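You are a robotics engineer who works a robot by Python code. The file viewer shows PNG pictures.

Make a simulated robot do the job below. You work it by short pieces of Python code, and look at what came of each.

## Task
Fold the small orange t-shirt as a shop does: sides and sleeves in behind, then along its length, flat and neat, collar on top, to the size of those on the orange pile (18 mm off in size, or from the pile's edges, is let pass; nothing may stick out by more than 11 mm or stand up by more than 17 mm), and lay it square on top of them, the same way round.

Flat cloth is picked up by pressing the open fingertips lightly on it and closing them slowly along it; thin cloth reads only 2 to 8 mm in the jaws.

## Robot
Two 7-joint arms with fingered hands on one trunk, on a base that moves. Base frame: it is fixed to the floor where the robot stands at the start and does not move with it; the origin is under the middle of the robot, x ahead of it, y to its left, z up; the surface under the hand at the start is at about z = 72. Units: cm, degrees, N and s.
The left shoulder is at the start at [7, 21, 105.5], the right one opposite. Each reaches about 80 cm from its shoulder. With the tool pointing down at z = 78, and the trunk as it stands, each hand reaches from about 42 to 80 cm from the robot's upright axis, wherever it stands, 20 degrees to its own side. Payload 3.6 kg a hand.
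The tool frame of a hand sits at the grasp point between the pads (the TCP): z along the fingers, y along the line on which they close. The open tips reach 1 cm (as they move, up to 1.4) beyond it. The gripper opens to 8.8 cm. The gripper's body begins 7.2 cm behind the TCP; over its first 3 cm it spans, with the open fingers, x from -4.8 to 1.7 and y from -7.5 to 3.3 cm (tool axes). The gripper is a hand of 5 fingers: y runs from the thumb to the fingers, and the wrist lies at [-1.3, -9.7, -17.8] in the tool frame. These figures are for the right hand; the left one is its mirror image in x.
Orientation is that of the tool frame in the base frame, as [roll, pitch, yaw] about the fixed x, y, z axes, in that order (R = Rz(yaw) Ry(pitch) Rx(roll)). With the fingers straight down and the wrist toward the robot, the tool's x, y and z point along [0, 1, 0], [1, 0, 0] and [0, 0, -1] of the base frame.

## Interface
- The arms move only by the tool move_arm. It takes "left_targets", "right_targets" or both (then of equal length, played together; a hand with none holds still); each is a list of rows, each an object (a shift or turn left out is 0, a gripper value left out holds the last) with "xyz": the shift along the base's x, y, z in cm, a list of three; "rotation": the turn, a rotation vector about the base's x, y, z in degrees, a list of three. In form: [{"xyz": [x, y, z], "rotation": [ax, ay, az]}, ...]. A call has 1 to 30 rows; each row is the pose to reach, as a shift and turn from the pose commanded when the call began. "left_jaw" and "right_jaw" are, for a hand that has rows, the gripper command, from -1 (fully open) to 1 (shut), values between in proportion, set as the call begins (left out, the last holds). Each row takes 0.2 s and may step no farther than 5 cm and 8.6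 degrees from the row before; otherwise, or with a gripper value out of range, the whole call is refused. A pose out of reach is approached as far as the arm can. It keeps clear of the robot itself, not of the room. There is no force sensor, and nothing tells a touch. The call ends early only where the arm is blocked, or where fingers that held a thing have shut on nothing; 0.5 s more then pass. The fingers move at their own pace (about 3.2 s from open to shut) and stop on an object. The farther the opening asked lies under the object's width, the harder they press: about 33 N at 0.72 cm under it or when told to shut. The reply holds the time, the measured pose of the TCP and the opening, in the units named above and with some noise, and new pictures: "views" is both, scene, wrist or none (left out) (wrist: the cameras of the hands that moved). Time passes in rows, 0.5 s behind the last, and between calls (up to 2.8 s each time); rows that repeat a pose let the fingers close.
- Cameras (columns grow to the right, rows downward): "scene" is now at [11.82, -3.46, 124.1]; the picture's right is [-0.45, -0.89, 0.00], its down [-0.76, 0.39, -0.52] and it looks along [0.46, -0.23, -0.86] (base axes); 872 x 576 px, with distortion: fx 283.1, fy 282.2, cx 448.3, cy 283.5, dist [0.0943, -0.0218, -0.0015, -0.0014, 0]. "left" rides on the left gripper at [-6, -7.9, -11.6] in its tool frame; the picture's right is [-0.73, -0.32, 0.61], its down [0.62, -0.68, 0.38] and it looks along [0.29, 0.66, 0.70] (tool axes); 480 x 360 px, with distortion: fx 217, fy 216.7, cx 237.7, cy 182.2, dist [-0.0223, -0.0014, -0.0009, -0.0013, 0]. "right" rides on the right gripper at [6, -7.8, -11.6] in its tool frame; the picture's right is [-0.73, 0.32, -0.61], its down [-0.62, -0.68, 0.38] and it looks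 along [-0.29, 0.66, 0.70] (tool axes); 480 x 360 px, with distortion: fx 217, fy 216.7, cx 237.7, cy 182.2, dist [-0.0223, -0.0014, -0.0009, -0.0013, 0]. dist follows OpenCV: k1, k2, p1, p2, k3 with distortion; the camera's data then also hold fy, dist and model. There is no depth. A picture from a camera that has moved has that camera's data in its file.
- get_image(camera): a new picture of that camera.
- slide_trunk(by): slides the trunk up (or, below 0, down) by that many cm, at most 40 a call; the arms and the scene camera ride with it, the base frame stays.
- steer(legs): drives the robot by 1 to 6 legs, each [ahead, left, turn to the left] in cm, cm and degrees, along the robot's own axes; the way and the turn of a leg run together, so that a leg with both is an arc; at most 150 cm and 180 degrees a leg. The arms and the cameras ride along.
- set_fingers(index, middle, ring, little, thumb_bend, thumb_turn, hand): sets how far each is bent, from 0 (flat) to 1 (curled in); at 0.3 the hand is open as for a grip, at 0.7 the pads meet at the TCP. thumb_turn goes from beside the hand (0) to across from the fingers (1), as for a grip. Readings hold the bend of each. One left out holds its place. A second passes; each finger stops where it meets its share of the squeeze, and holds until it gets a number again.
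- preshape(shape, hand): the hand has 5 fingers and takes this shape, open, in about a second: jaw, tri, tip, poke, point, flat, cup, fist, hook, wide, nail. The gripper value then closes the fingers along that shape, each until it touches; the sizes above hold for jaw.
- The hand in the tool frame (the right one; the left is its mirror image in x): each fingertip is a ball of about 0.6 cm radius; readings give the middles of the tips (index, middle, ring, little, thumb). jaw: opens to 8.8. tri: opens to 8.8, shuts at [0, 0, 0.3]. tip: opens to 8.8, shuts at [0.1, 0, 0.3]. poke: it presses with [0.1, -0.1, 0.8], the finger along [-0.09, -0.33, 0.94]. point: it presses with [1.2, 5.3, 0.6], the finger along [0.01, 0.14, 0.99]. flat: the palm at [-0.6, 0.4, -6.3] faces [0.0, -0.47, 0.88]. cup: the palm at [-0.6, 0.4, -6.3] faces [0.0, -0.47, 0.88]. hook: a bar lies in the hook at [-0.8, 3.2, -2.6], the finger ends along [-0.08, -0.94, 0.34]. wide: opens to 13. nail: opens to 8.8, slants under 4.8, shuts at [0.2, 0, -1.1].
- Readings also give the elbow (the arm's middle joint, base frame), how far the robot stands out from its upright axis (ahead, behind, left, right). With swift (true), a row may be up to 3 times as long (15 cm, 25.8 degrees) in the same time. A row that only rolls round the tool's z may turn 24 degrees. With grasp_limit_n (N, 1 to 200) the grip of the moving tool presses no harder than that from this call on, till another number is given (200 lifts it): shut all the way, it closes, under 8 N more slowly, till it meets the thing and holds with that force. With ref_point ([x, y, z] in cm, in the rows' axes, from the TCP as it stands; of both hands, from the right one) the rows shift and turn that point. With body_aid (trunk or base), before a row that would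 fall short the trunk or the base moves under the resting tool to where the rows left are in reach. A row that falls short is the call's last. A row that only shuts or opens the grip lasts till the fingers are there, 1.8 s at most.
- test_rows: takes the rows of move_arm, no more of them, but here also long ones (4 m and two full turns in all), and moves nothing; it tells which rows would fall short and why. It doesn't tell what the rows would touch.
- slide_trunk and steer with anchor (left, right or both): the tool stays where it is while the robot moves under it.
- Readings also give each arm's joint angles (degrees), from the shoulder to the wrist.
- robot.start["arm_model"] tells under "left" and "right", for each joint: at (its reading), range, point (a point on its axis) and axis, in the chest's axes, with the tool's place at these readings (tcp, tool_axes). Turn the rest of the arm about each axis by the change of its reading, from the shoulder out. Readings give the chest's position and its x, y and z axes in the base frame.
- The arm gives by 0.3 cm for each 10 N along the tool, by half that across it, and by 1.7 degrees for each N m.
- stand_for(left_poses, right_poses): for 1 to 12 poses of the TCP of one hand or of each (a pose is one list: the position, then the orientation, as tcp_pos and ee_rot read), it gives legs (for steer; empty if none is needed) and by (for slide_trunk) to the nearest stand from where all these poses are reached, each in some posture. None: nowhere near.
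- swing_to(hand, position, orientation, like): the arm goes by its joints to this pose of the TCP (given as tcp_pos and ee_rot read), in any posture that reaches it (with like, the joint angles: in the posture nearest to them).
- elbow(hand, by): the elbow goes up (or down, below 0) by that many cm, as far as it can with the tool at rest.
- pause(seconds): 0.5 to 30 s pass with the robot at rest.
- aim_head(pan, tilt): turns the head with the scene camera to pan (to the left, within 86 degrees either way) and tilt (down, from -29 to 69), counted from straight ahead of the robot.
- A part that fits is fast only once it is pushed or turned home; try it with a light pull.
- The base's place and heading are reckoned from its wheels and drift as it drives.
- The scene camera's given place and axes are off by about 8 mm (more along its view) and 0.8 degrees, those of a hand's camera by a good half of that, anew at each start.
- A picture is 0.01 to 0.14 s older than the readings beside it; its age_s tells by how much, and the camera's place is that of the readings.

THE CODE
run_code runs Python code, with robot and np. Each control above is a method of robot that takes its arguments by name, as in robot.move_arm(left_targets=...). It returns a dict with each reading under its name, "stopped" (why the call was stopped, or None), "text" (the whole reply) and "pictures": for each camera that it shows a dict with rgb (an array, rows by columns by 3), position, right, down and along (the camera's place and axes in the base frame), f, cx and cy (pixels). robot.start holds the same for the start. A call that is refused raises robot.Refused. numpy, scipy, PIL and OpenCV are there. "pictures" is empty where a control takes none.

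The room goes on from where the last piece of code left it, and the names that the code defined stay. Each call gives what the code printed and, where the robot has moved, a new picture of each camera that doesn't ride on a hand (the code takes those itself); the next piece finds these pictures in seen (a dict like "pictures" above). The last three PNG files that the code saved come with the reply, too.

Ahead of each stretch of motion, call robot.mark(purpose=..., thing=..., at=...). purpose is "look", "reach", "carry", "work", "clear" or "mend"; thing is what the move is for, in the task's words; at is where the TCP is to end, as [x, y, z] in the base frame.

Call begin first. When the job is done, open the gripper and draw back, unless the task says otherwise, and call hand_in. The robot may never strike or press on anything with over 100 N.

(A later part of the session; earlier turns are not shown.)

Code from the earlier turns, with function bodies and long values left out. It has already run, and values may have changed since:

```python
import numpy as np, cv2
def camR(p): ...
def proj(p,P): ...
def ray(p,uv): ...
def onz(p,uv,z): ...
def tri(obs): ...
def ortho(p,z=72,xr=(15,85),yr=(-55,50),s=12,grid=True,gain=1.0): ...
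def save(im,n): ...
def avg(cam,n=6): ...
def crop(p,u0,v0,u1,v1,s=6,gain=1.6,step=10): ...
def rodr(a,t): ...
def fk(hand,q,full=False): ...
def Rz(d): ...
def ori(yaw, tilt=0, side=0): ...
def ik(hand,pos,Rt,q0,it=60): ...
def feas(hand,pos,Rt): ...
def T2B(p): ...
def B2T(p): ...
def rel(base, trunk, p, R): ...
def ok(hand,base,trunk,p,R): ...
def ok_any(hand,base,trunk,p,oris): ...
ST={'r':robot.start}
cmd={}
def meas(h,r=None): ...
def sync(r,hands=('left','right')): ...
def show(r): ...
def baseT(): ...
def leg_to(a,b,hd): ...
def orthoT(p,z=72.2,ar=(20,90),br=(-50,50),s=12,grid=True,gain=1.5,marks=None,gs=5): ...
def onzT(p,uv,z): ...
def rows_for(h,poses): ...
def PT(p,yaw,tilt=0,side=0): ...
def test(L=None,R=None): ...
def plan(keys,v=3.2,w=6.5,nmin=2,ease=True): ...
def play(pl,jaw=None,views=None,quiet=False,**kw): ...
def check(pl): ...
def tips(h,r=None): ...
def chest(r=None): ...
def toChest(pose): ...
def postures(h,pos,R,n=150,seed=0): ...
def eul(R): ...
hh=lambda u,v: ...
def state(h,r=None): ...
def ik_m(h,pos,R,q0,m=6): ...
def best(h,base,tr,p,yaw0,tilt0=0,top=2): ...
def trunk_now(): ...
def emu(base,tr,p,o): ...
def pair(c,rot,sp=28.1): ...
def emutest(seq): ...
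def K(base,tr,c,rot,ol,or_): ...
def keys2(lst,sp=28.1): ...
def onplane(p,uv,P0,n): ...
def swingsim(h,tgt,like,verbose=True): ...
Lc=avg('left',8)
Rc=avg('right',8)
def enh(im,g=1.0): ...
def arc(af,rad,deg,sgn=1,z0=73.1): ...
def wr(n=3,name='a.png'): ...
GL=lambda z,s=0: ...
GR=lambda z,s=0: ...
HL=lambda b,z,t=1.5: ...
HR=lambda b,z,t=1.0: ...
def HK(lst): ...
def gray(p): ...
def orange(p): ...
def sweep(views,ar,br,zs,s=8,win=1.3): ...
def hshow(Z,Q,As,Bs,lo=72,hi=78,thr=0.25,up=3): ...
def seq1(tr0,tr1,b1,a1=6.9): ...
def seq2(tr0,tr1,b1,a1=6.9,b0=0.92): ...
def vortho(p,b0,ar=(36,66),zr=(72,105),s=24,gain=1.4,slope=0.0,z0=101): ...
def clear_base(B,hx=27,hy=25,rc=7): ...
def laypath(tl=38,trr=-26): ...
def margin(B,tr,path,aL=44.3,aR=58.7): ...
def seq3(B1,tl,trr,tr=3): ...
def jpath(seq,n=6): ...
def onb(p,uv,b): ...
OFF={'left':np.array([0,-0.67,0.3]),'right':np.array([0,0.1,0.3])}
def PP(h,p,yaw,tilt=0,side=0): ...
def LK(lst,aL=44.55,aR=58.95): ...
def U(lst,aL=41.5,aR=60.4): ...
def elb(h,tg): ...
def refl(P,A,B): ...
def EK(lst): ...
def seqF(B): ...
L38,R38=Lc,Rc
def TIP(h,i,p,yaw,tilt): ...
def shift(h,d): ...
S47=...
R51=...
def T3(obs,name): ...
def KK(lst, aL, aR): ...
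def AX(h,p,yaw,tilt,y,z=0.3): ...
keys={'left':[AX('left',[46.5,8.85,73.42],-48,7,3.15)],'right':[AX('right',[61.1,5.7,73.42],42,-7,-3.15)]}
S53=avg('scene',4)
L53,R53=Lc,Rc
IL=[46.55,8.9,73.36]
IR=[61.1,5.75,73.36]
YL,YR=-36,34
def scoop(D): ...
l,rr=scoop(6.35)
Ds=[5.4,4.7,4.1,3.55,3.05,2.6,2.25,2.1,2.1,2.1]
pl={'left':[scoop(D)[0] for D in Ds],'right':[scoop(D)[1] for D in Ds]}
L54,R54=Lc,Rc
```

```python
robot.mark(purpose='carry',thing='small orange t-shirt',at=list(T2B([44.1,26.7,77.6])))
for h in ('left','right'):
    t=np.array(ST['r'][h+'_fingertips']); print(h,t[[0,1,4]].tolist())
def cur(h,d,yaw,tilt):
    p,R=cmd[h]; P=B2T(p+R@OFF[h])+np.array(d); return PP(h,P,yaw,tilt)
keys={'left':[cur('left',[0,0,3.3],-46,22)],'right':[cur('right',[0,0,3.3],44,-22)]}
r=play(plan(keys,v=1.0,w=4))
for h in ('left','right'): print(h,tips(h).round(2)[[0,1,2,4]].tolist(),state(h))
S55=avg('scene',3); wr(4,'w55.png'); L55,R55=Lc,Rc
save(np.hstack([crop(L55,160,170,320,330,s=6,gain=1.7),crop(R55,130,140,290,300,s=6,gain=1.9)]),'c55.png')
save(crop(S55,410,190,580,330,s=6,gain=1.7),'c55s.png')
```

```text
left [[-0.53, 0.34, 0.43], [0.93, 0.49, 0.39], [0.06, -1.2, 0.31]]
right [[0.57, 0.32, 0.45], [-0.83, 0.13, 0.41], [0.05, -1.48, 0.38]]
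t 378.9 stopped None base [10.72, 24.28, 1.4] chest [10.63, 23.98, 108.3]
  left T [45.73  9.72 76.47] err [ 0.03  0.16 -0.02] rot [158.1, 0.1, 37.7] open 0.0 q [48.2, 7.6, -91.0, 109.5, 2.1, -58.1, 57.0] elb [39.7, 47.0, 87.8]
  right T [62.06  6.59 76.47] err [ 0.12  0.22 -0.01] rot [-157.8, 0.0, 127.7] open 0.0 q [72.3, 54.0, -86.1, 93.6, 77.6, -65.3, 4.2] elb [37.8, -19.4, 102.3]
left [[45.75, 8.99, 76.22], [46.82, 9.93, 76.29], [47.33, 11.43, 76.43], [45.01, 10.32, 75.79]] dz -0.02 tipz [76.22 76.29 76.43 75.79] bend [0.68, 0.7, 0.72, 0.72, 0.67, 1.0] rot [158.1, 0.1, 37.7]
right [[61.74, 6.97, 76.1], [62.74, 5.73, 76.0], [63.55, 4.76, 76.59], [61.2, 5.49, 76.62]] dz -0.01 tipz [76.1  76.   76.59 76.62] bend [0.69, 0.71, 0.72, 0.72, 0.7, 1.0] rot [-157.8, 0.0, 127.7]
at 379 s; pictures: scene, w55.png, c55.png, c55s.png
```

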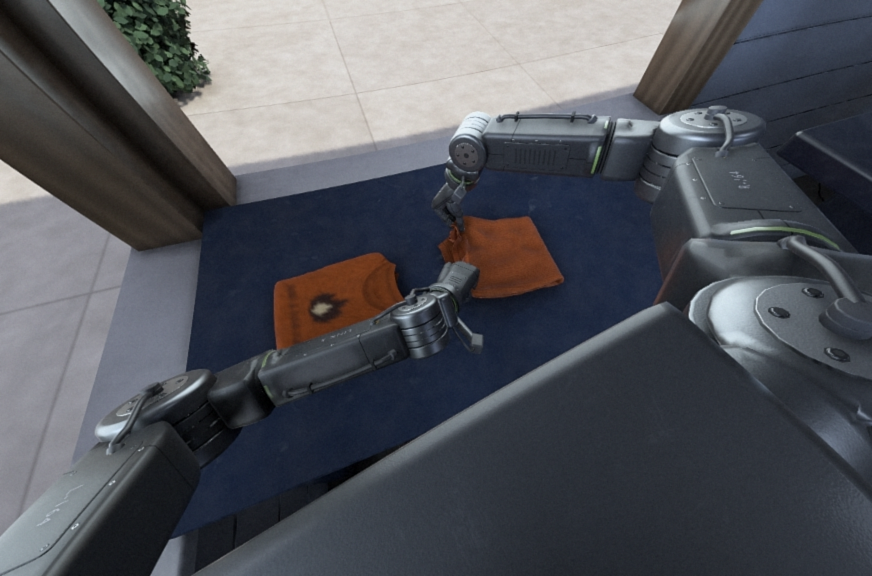

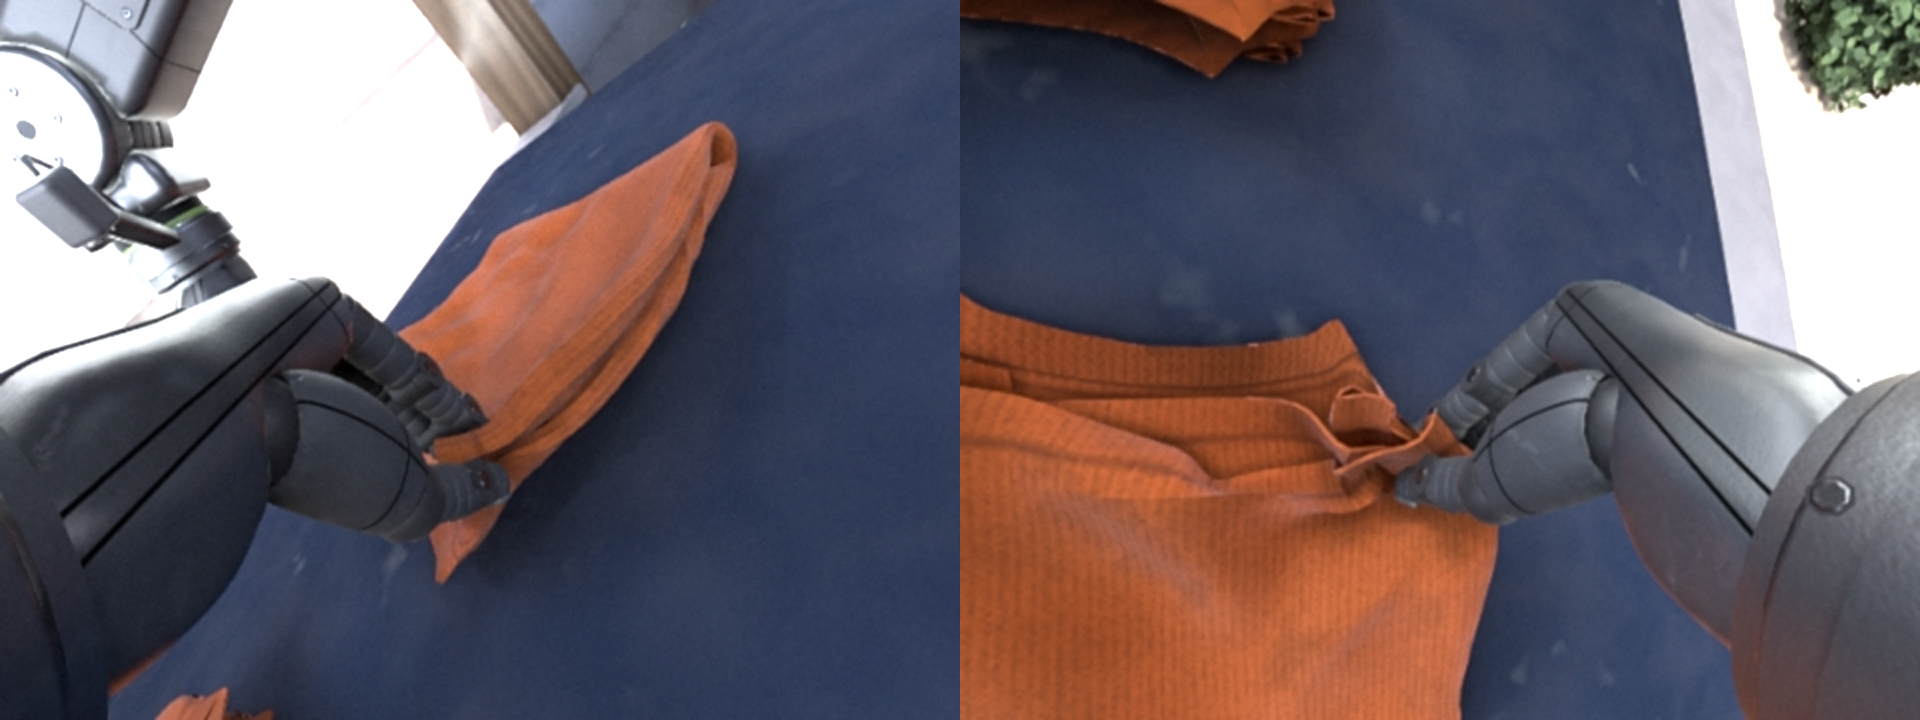

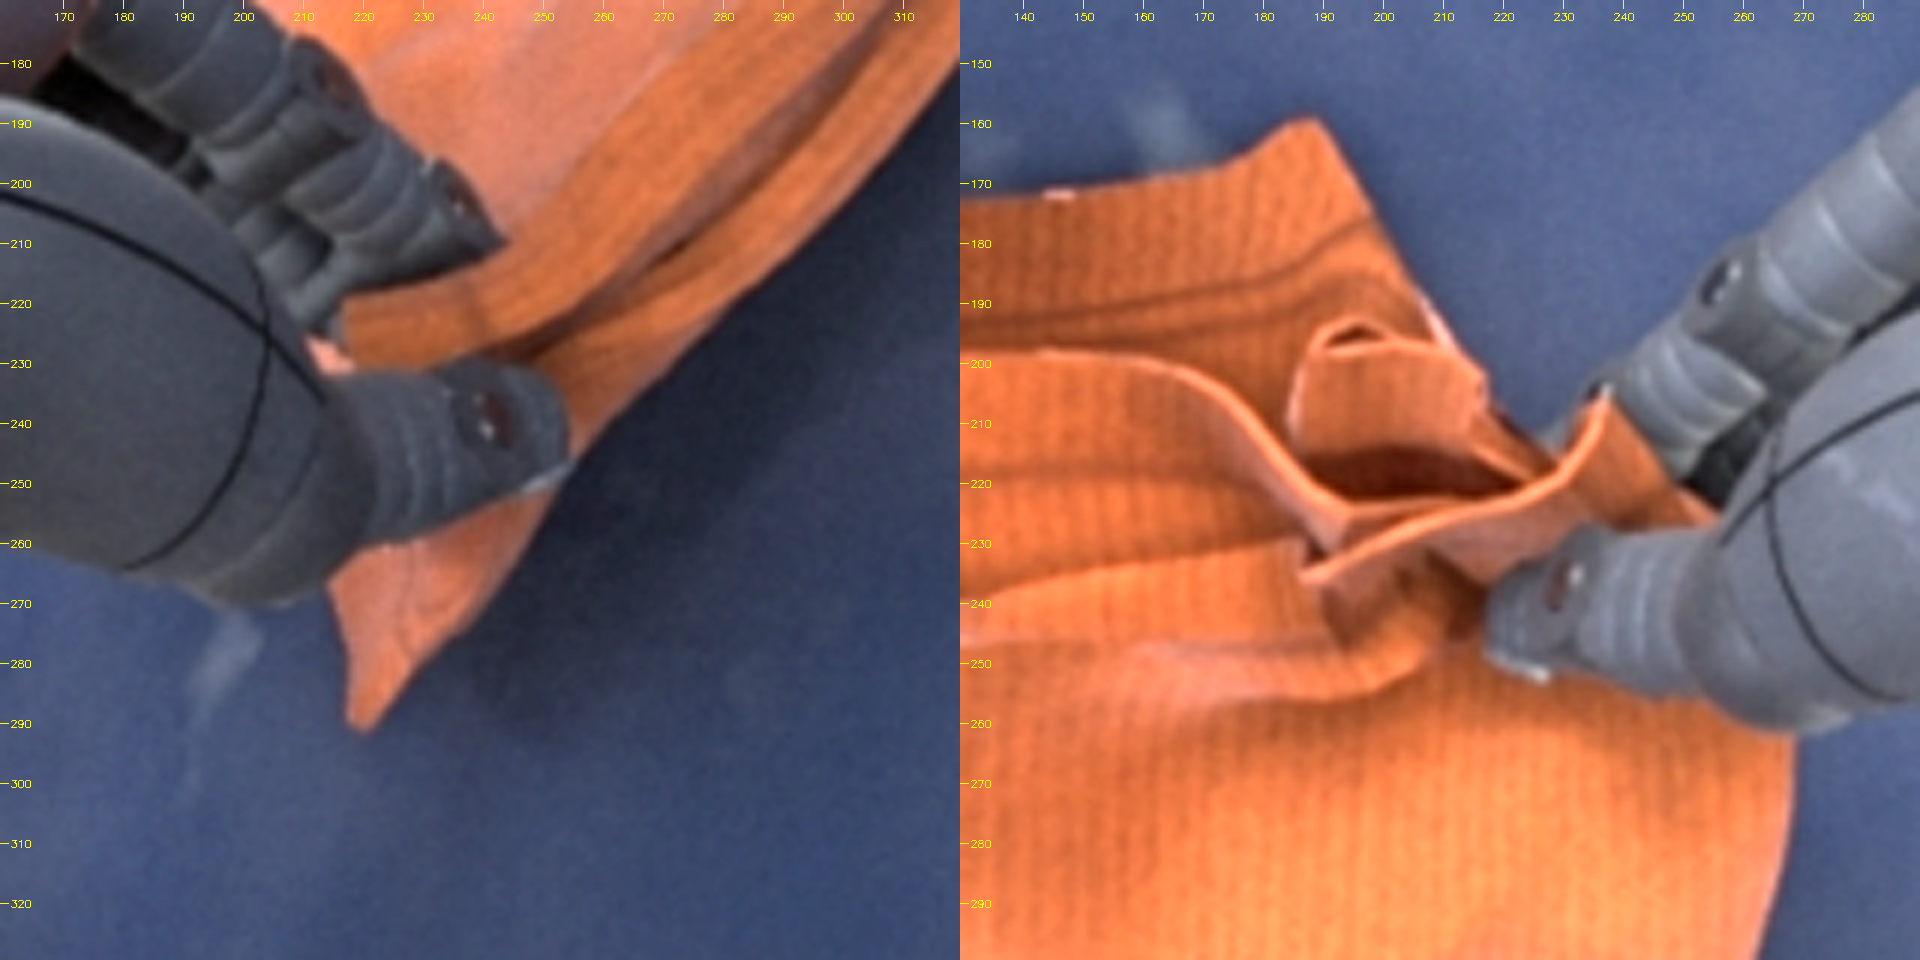

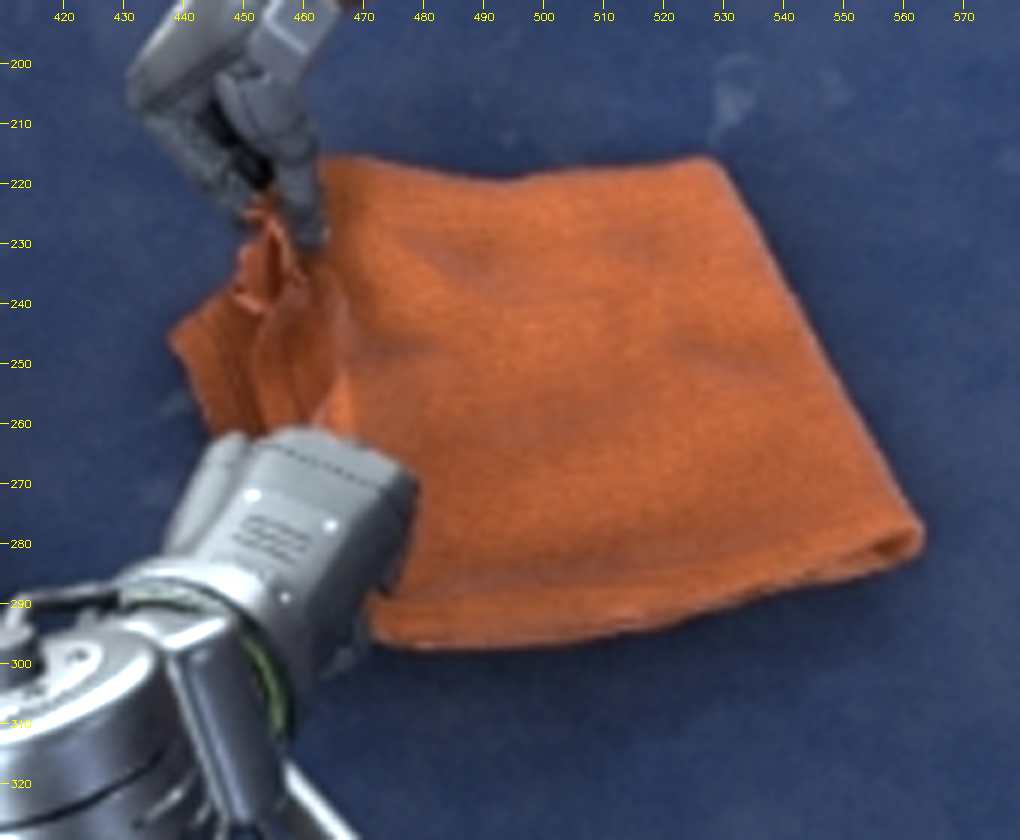

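```python
save(np.hstack([orthoT(S47,75.1,(37,67),(17,53),s=24)]),'p47.png')
save(crop(S47,260,240,420,385,s=6,gain=1.8),'p47c.png')
T3([(R51,(229,135)),(R38,(213,176))],'x')
save(np.hstack([crop(R51,100,0,310,150,s=4,gain=1.8),crop(R38,100,20,310,170+0,s=4,gain=1.8)]),'p51.png')
```

```text
x                  [60.14 23.72 72.88] [0.24, 0.24]
at 379 s; pictures: p47.png, p47c.png, p51.png
```

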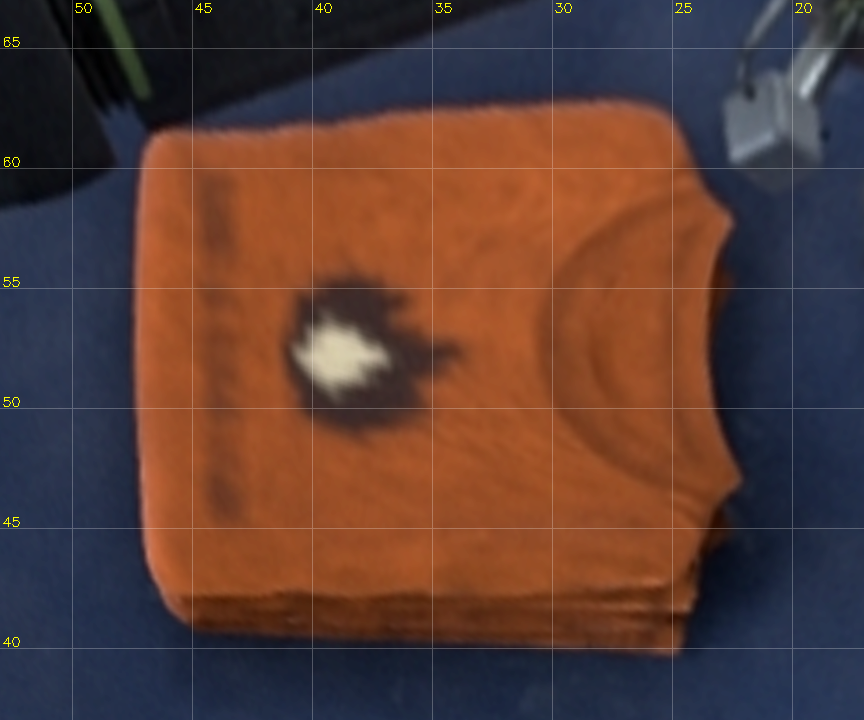

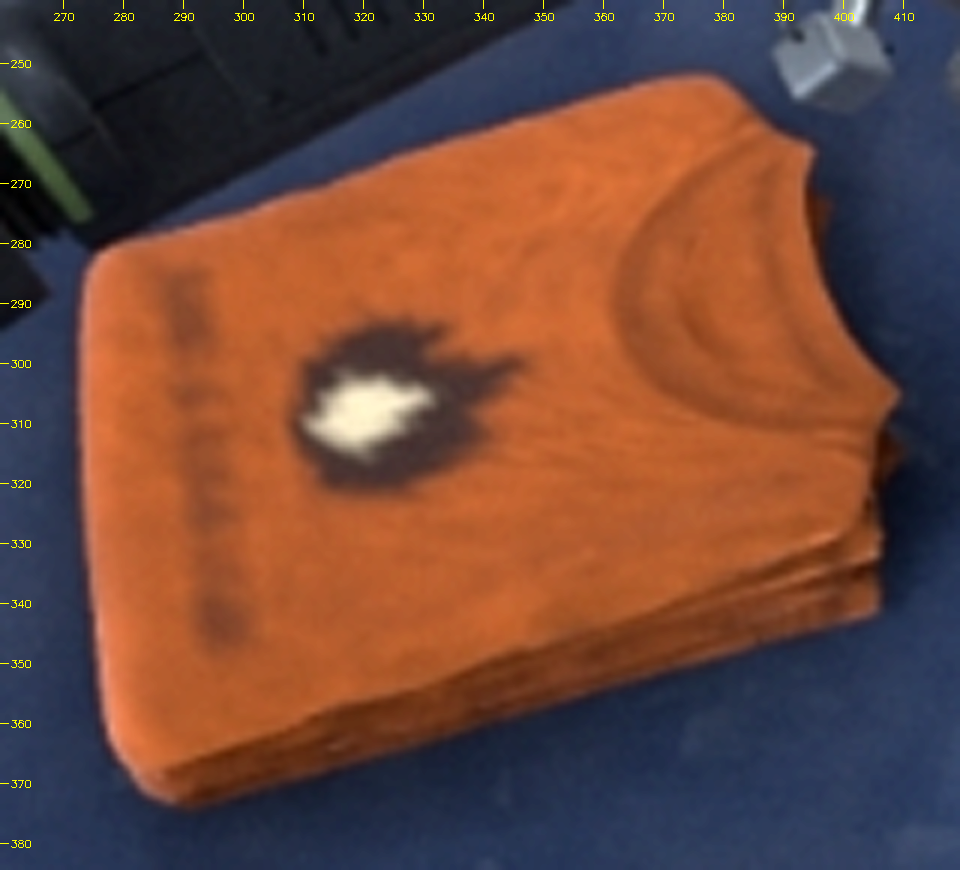

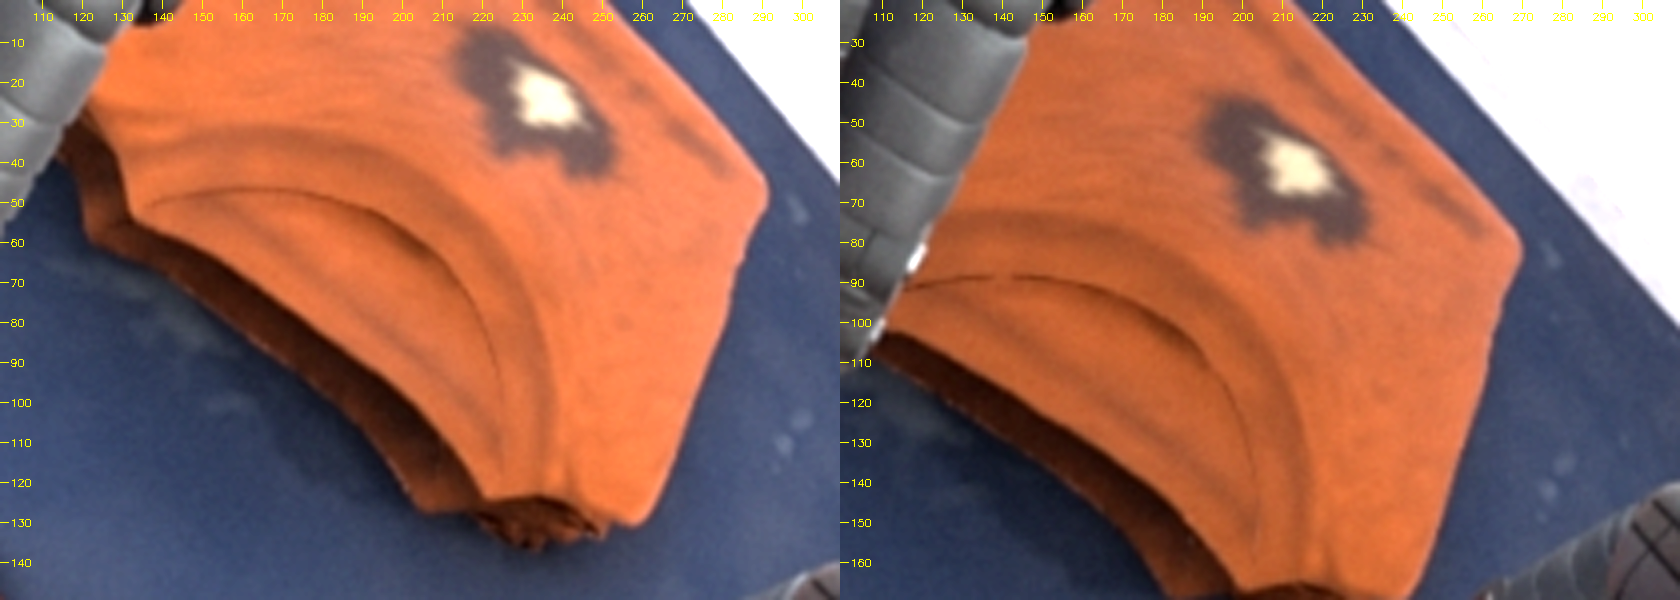

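```python
T3([(R51,(220,124)),(S47,(395,264.5))],'pile far tip')
T3([(R51,(133,54)),(S47,(409.5,305.5))],'pile near tip')
T3([(R51,(237,24)),(S47,(320.5,308))],'print')
T3([(R51,(204,127)),(S47,(398,273))],'pile low far tip')
T3([(R51,(122,59)),(S47,(410,315))],'pile low near tip')
OFF['left']=np.array([0.1,-0.4,0.38]); OFF['right']=np.array([0.1,-0.6,0.4])
def KF(lst):
    # (aL,bL,zL,yawL,tiltL,aR,bR,zR,yawR,tiltR)
    return {'left':[PP('left',k[0:3],k[3],k[4]) for k in lst],'right':[PP('right',k[5:8],k[8],k[9]) for k in lst]}
up=[(45.3,12.0,84.5,-58,20, 61.2,9.3,84.0,57,-20),
    (44.8,18.5,96.5,-72,14, 60.8,17.3,95.4,72,-14),
    (44.3,32,101.5,-78,8, 60.3,32,100.2,78,-8),
    (44.1,49.5,100.5,-80,4, 60.1,49.5,99.2,80,-4)]
down=[(44.1,48.5,95.3,-86,-2, 60.1,48.8,94.1,86,2),(44.1,42,90.5,-96,-10, 60.1,42.7,89.6,96,11),(44.1,34,84,-108,-18, 60.1,35.1,83.5,108,20),(44.1,27.5,77.8,-118,-25, 60.1,28.7,77.8,118,28)]
k=KF(up+down); check(plan(k))
for h in ('left','right'): p,R=cmd[h]; print(h,B2T(p+R@OFF[h]))
```

```text
pile far tip       [58.09 22.47 74.56] [0.08, 0.08]
pile near tip      [47.44 22.26 74.38] [0.18, 0.18]
print              [52.56 39.06 74.87] [0.18, 0.18]
pile low far tip   [57.02 22.36 72.59] [0.08, 0.08]
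pile low near tip  [46.33 22.7  72.3 ] [0.18, 0.18]
30 rows: ['every row is in reach']
left [45.63  9.79 75.98]
right [61.39  5.94 76.33]
at 382 s; pictures: scene
```

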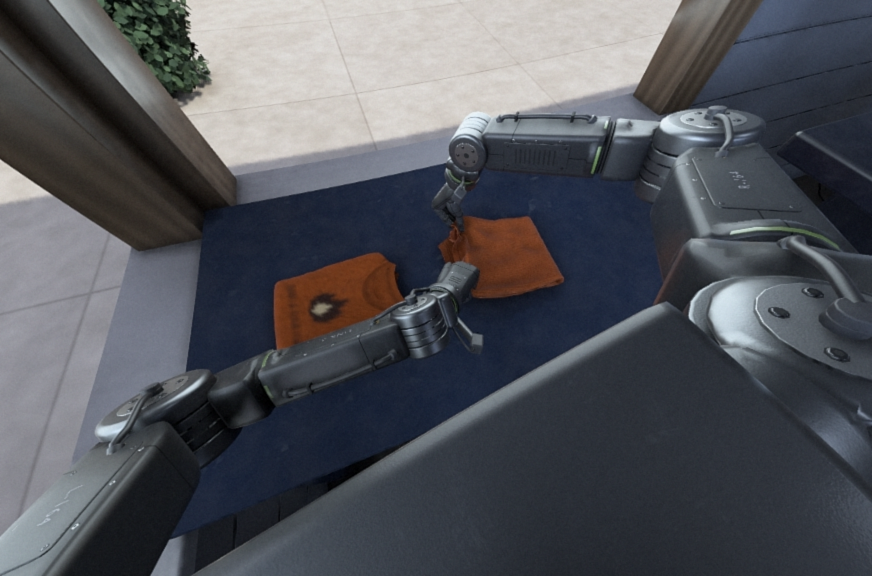

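```python
robot.mark(purpose='carry',thing='small orange t-shirt',at=list(T2B([44.1,27.5,77.8])))
pl=plan(KF(up[:2]),v=2.4,w=5)
r=play(pl)
for h in ('left','right'): print(h,tips(h).round(2)[[0,1,4]].tolist(),np.array(r[h+'_fingertips'])[[0,1,4]].tolist())
S56=avg('scene',3); wr(3,'w56.png'); L56,R56=Lc,Rc
save(crop(S56,340,130,520,330,s=5,gain=1.7),'c56s.png')
```

```text
t 384.9 stopped None base [10.72, 24.28, 1.4] chest [10.67, 24.06, 108.28]
  left T [44.86 18.37 97.02] err [0.09 0.18 0.05] rot [165.9, 0.1, 11.6] open 0.0 q [85.3, 23.9, -78.0, 123.4, 72.8, -52.8, 24.2] elb [45.7, 55.8, 106.5]
  right T [61.17 18.15 95.6 ] err [ 0.09  0.23 -0.04] rot [-165.9, -0.1, 155.7] open 0.0 q [103.2, 43.9, -95.4, 96.0, 104.8, -70.3, -13.1] elb [41.8, -15.3, 113.5]
left [[44.55, 17.75, 96.7], [45.79, 18.28, 96.68], [44.46, 19.31, 96.48]] [[-0.49, 0.4, 0.43], [0.85, 0.28, 0.42], [-0.1, -1.12, 0.28]]
right [[60.74, 18.57, 95.23], [62.19, 17.78, 95.12], [60.75, 16.92, 95.55]] [[0.54, 0.35, 0.29], [-1.09, 0.08, 0.47], [0.02, -1.25, 0.37]]
at 385 s; pictures: scene, w56.png, c56s.png
```

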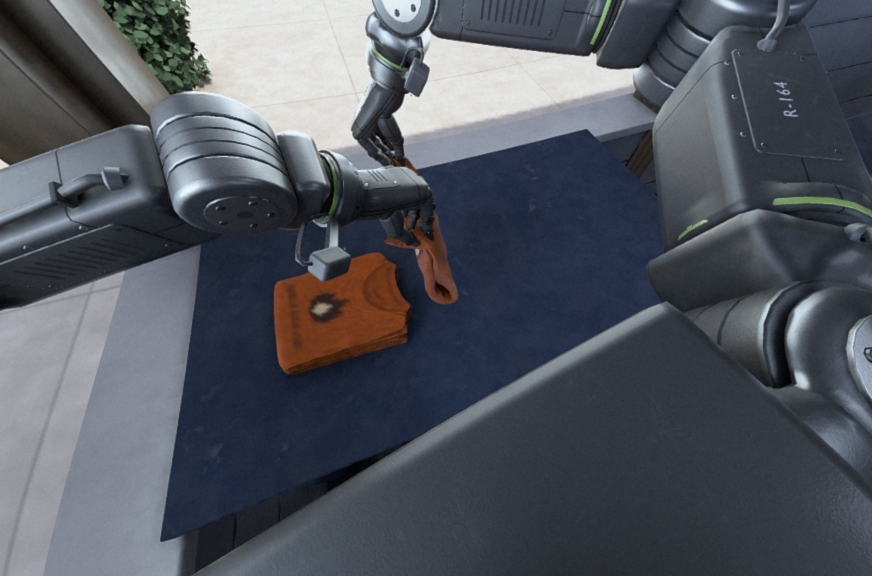

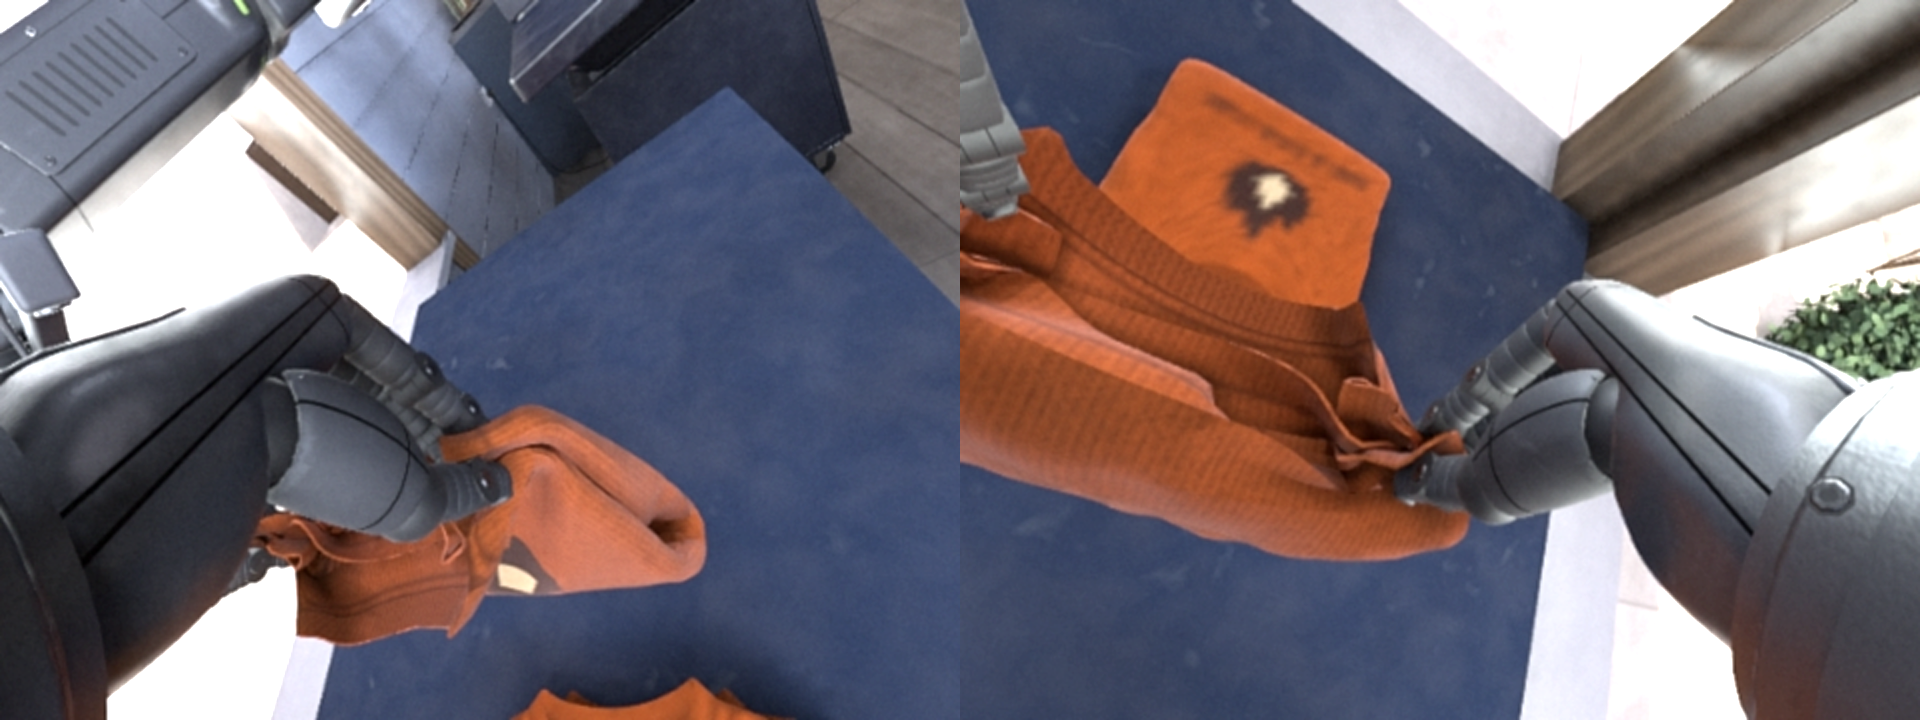

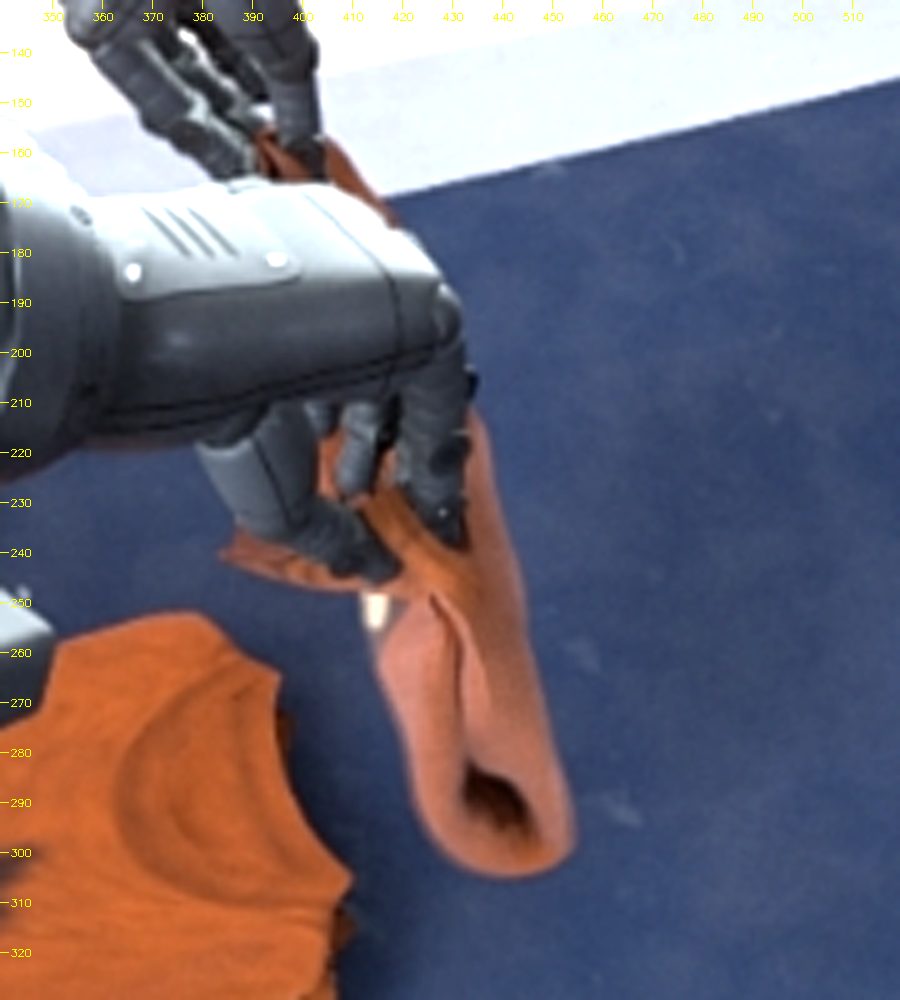

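```python
T3([(L56,(352,275)),(S56,(441,304))],'near bottom')
pl=plan(KF(up[2:]),v=3.0,w=5)
r=play(pl)
S57=avg('scene',3); wr(3,'w57.png'); L57,R57=Lc,Rc
save(crop(S57,110,190,400,450,s=4,gain=1.7),'c57s.png')
```

```text
near bottom        [43.96 16.38 77.8 ] [0.13, 0.13]
t 390.6 stopped None base [10.72, 24.28, 1.4] chest [10.66, 24.31, 108.32]
  left T [ 44.1   49.26 100.93] err [0.05 0.14 0.02] rot [175.7, 0.0, 3.7] open 0.0 q [81.1, 69.6, -60.4, 119.0, 122.3, -76.6, -36.3] elb [29.3, 73.5, 107.7]
  right T [60.37 50.33 99.54] err [ 0.09  0.22 -0.02] rot [-175.8, 0.3, 163.5] open 0.0 q [101.0, -8.4, -88.2, 49.5, 105.9, -65.1, -15.0] elb [47.0, 11.3, 114.1]
at 391 s; pictures: scene, w57.png, c57s.png
```

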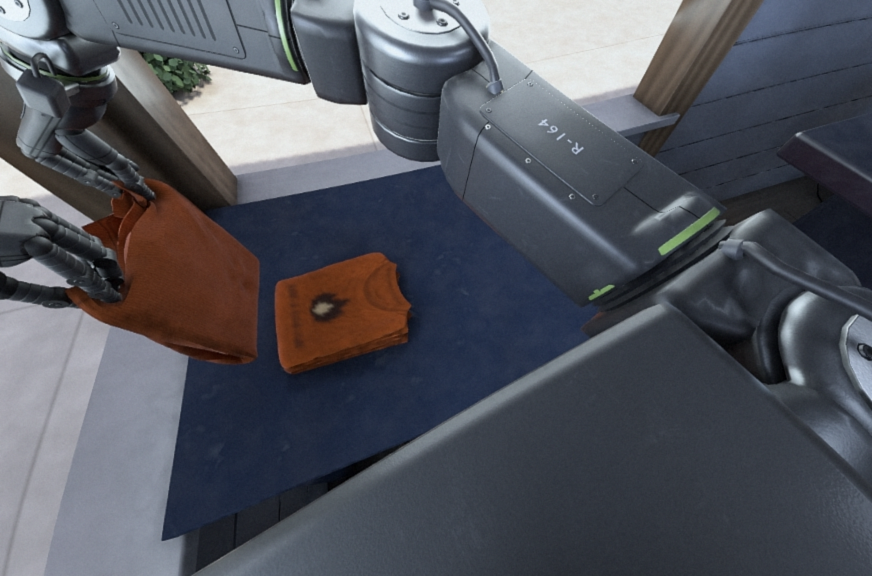

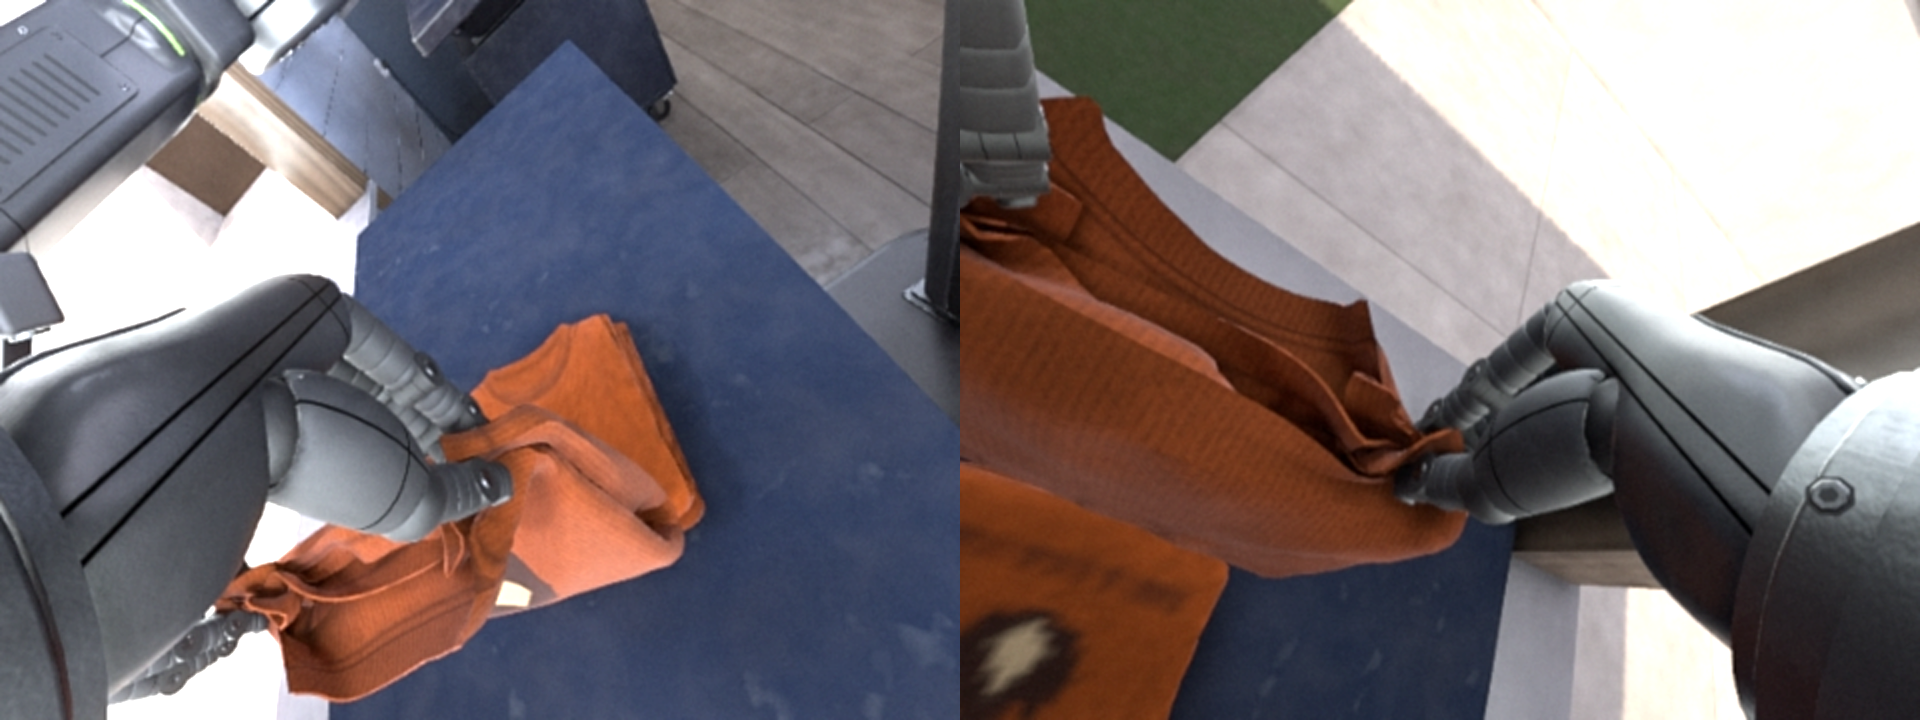

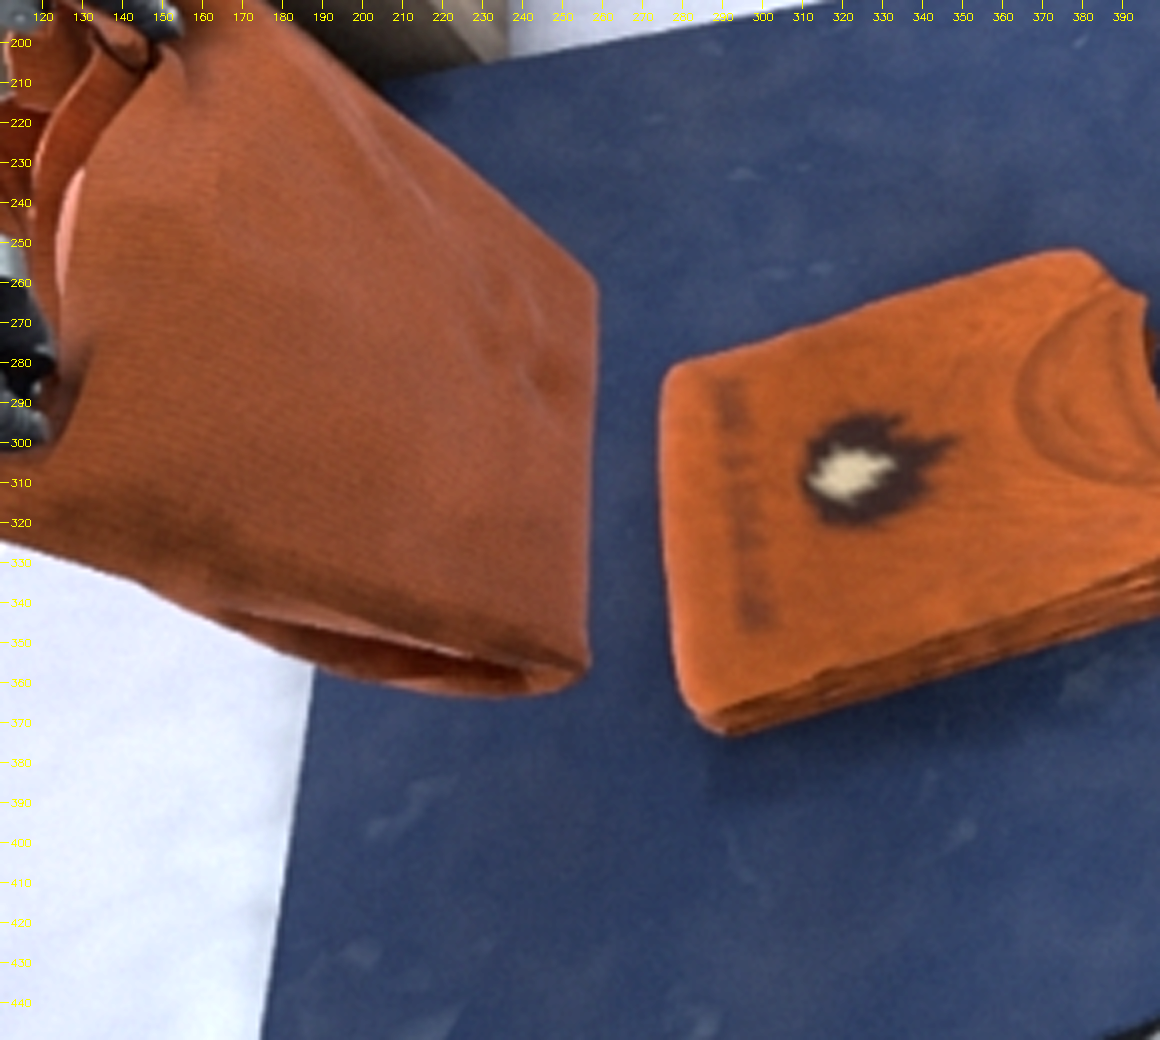

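```python
T3([(L57,(338,265)),(S57,(256,356))],'near bottom')
T3([(R57,(155,287)),(S57,(258,260))],'far bottom')
save(np.hstack([vortho(S57,48.3,ar=(38,68),zr=(74,104),s=26),vortho(S57,49.5,ar=(38,68),zr=(74,104),s=26)]),'v57.png')
for h in ('left','right'): print(h,tips(h).round(2)[[0,1,4]].tolist())
```

```text
near bottom        [44.   48.35 79.41] [0.0, 0.0]
far bottom         [62.02 46.34 82.03] [0.27, 0.27]
left [[43.69, 48.75, 100.53], [44.99, 49.1, 100.53], [43.69, 50.38, 100.53]]
right [[59.95, 50.65, 99.16], [61.46, 50.18, 99.07], [60.01, 49.05, 99.19]]
at 391 s; pictures: v57.png
```

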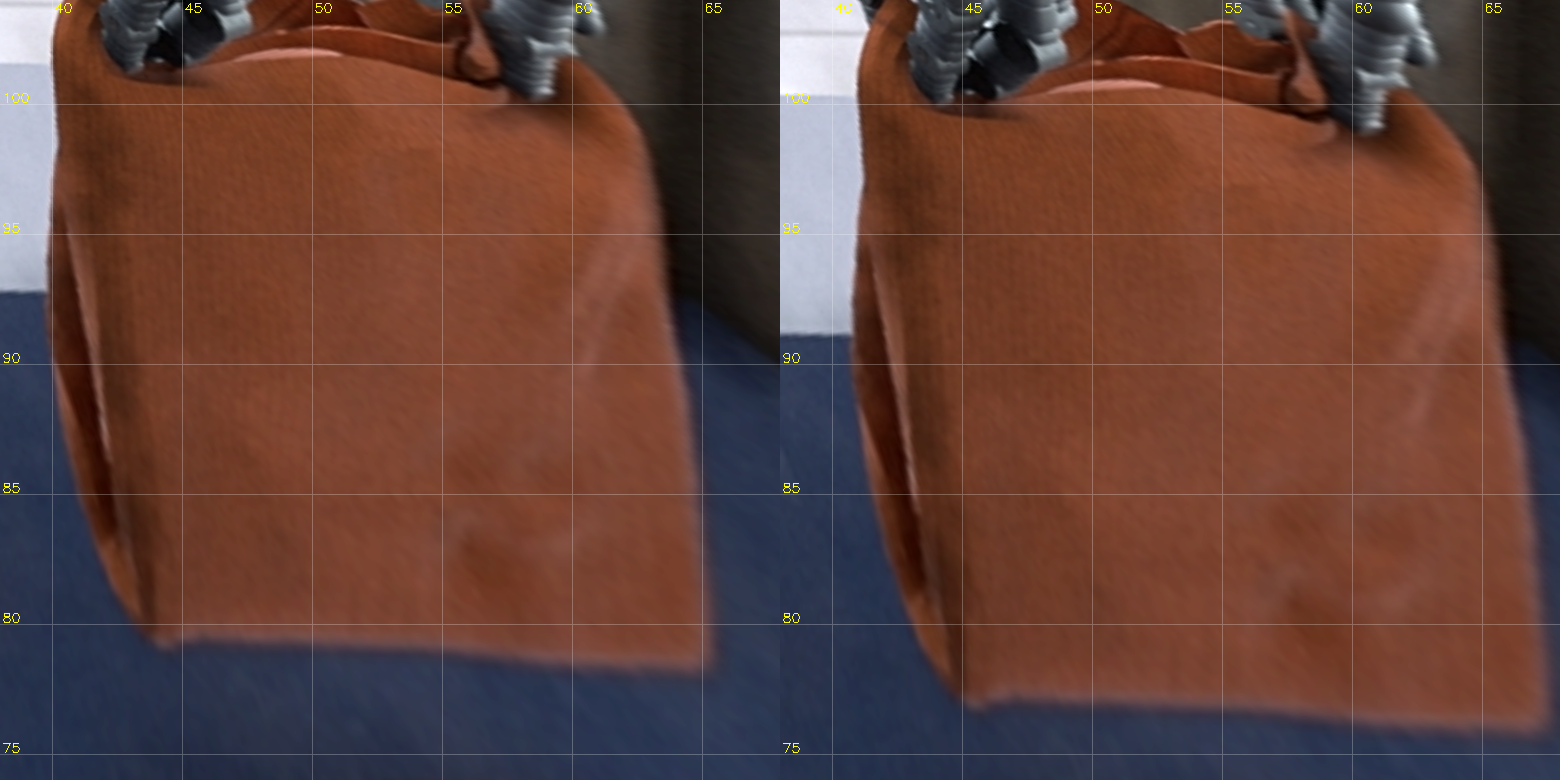

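```python
aL,aR=43.95,59.75
down=[(aL,48.4,96.3,-84,0, aR,48.5,93.8,84,0),
      (aL,41.0,92.0,-95,-9, aR,41.8,89.7,95,10),
      (aL,35.0,86.8,-105,-16, aR,36.2,84.7,105,18),
      (aL,30.3,82.2,-112,-22, aR,31.9,80.5,112,24),
      (aL,27.2,78.2,-118,-26, aR,29.4,78.0,118,28)]
pl=plan(KF(down),v=2.0,w=4.5)
if check(pl):
    r=play(pl)
    for h in ('left','right'): print(h,tips(h).round(2)[[0,1,2,4]].tolist(),state(h))
    S58=avg('scene',4); wr(3,'w58.png'); L58,R58=Lc,Rc
    save(crop(S58,250,220,430,385,s=6,gain=1.7),'c58s.png')
```

```text
19 rows: ['every row is in reach']
t 395.7 stopped None base [10.72, 24.28, 1.4] chest [10.67, 24.09, 108.26]
  left T [43.63 26.9  78.37] err [0.03 0.12 0.  ] rot [-154.1, 0.2, -34.3] open 0.0 q [84.5, 13.9, -102.1, 108.2, 86.5, -69.5, -31.5] elb [47.0, 50.7, 104.7]
  right T [59.77 29.86 78.67] err [0.11 0.1  0.04] rot [152.0, -0.1, -158.5] open 0.0 q [61.7, 22.9, -70.4, 57.3, 130.0, -76.4, -92.3] elb [44.3, -5.5, 95.2]
left [[43.12, 26.98, 77.81], [44.42, 26.45, 77.93], [45.75, 25.9, 78.43], [43.99, 27.99, 78.51]] dz 0.00 tipz [77.81 77.93 78.43 78.51] bend [0.69, 0.71, 0.72, 0.72, 0.67, 1.0] rot [-154.1, 0.2, -34.3]
right [[59.04, 30.05, 78.52], [60.6, 30.63, 78.29], [61.92, 30.78, 78.6], [60.02, 29.01, 77.74]] dz 0.04 tipz [78.52 78.29 78.6  77.74] bend [0.67, 0.7, 0.72, 0.72, 0.7, 1.0] rot [152.0, -0.1, -158.5]
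at 396 s; pictures: scene, w58.png, c58s.png
```

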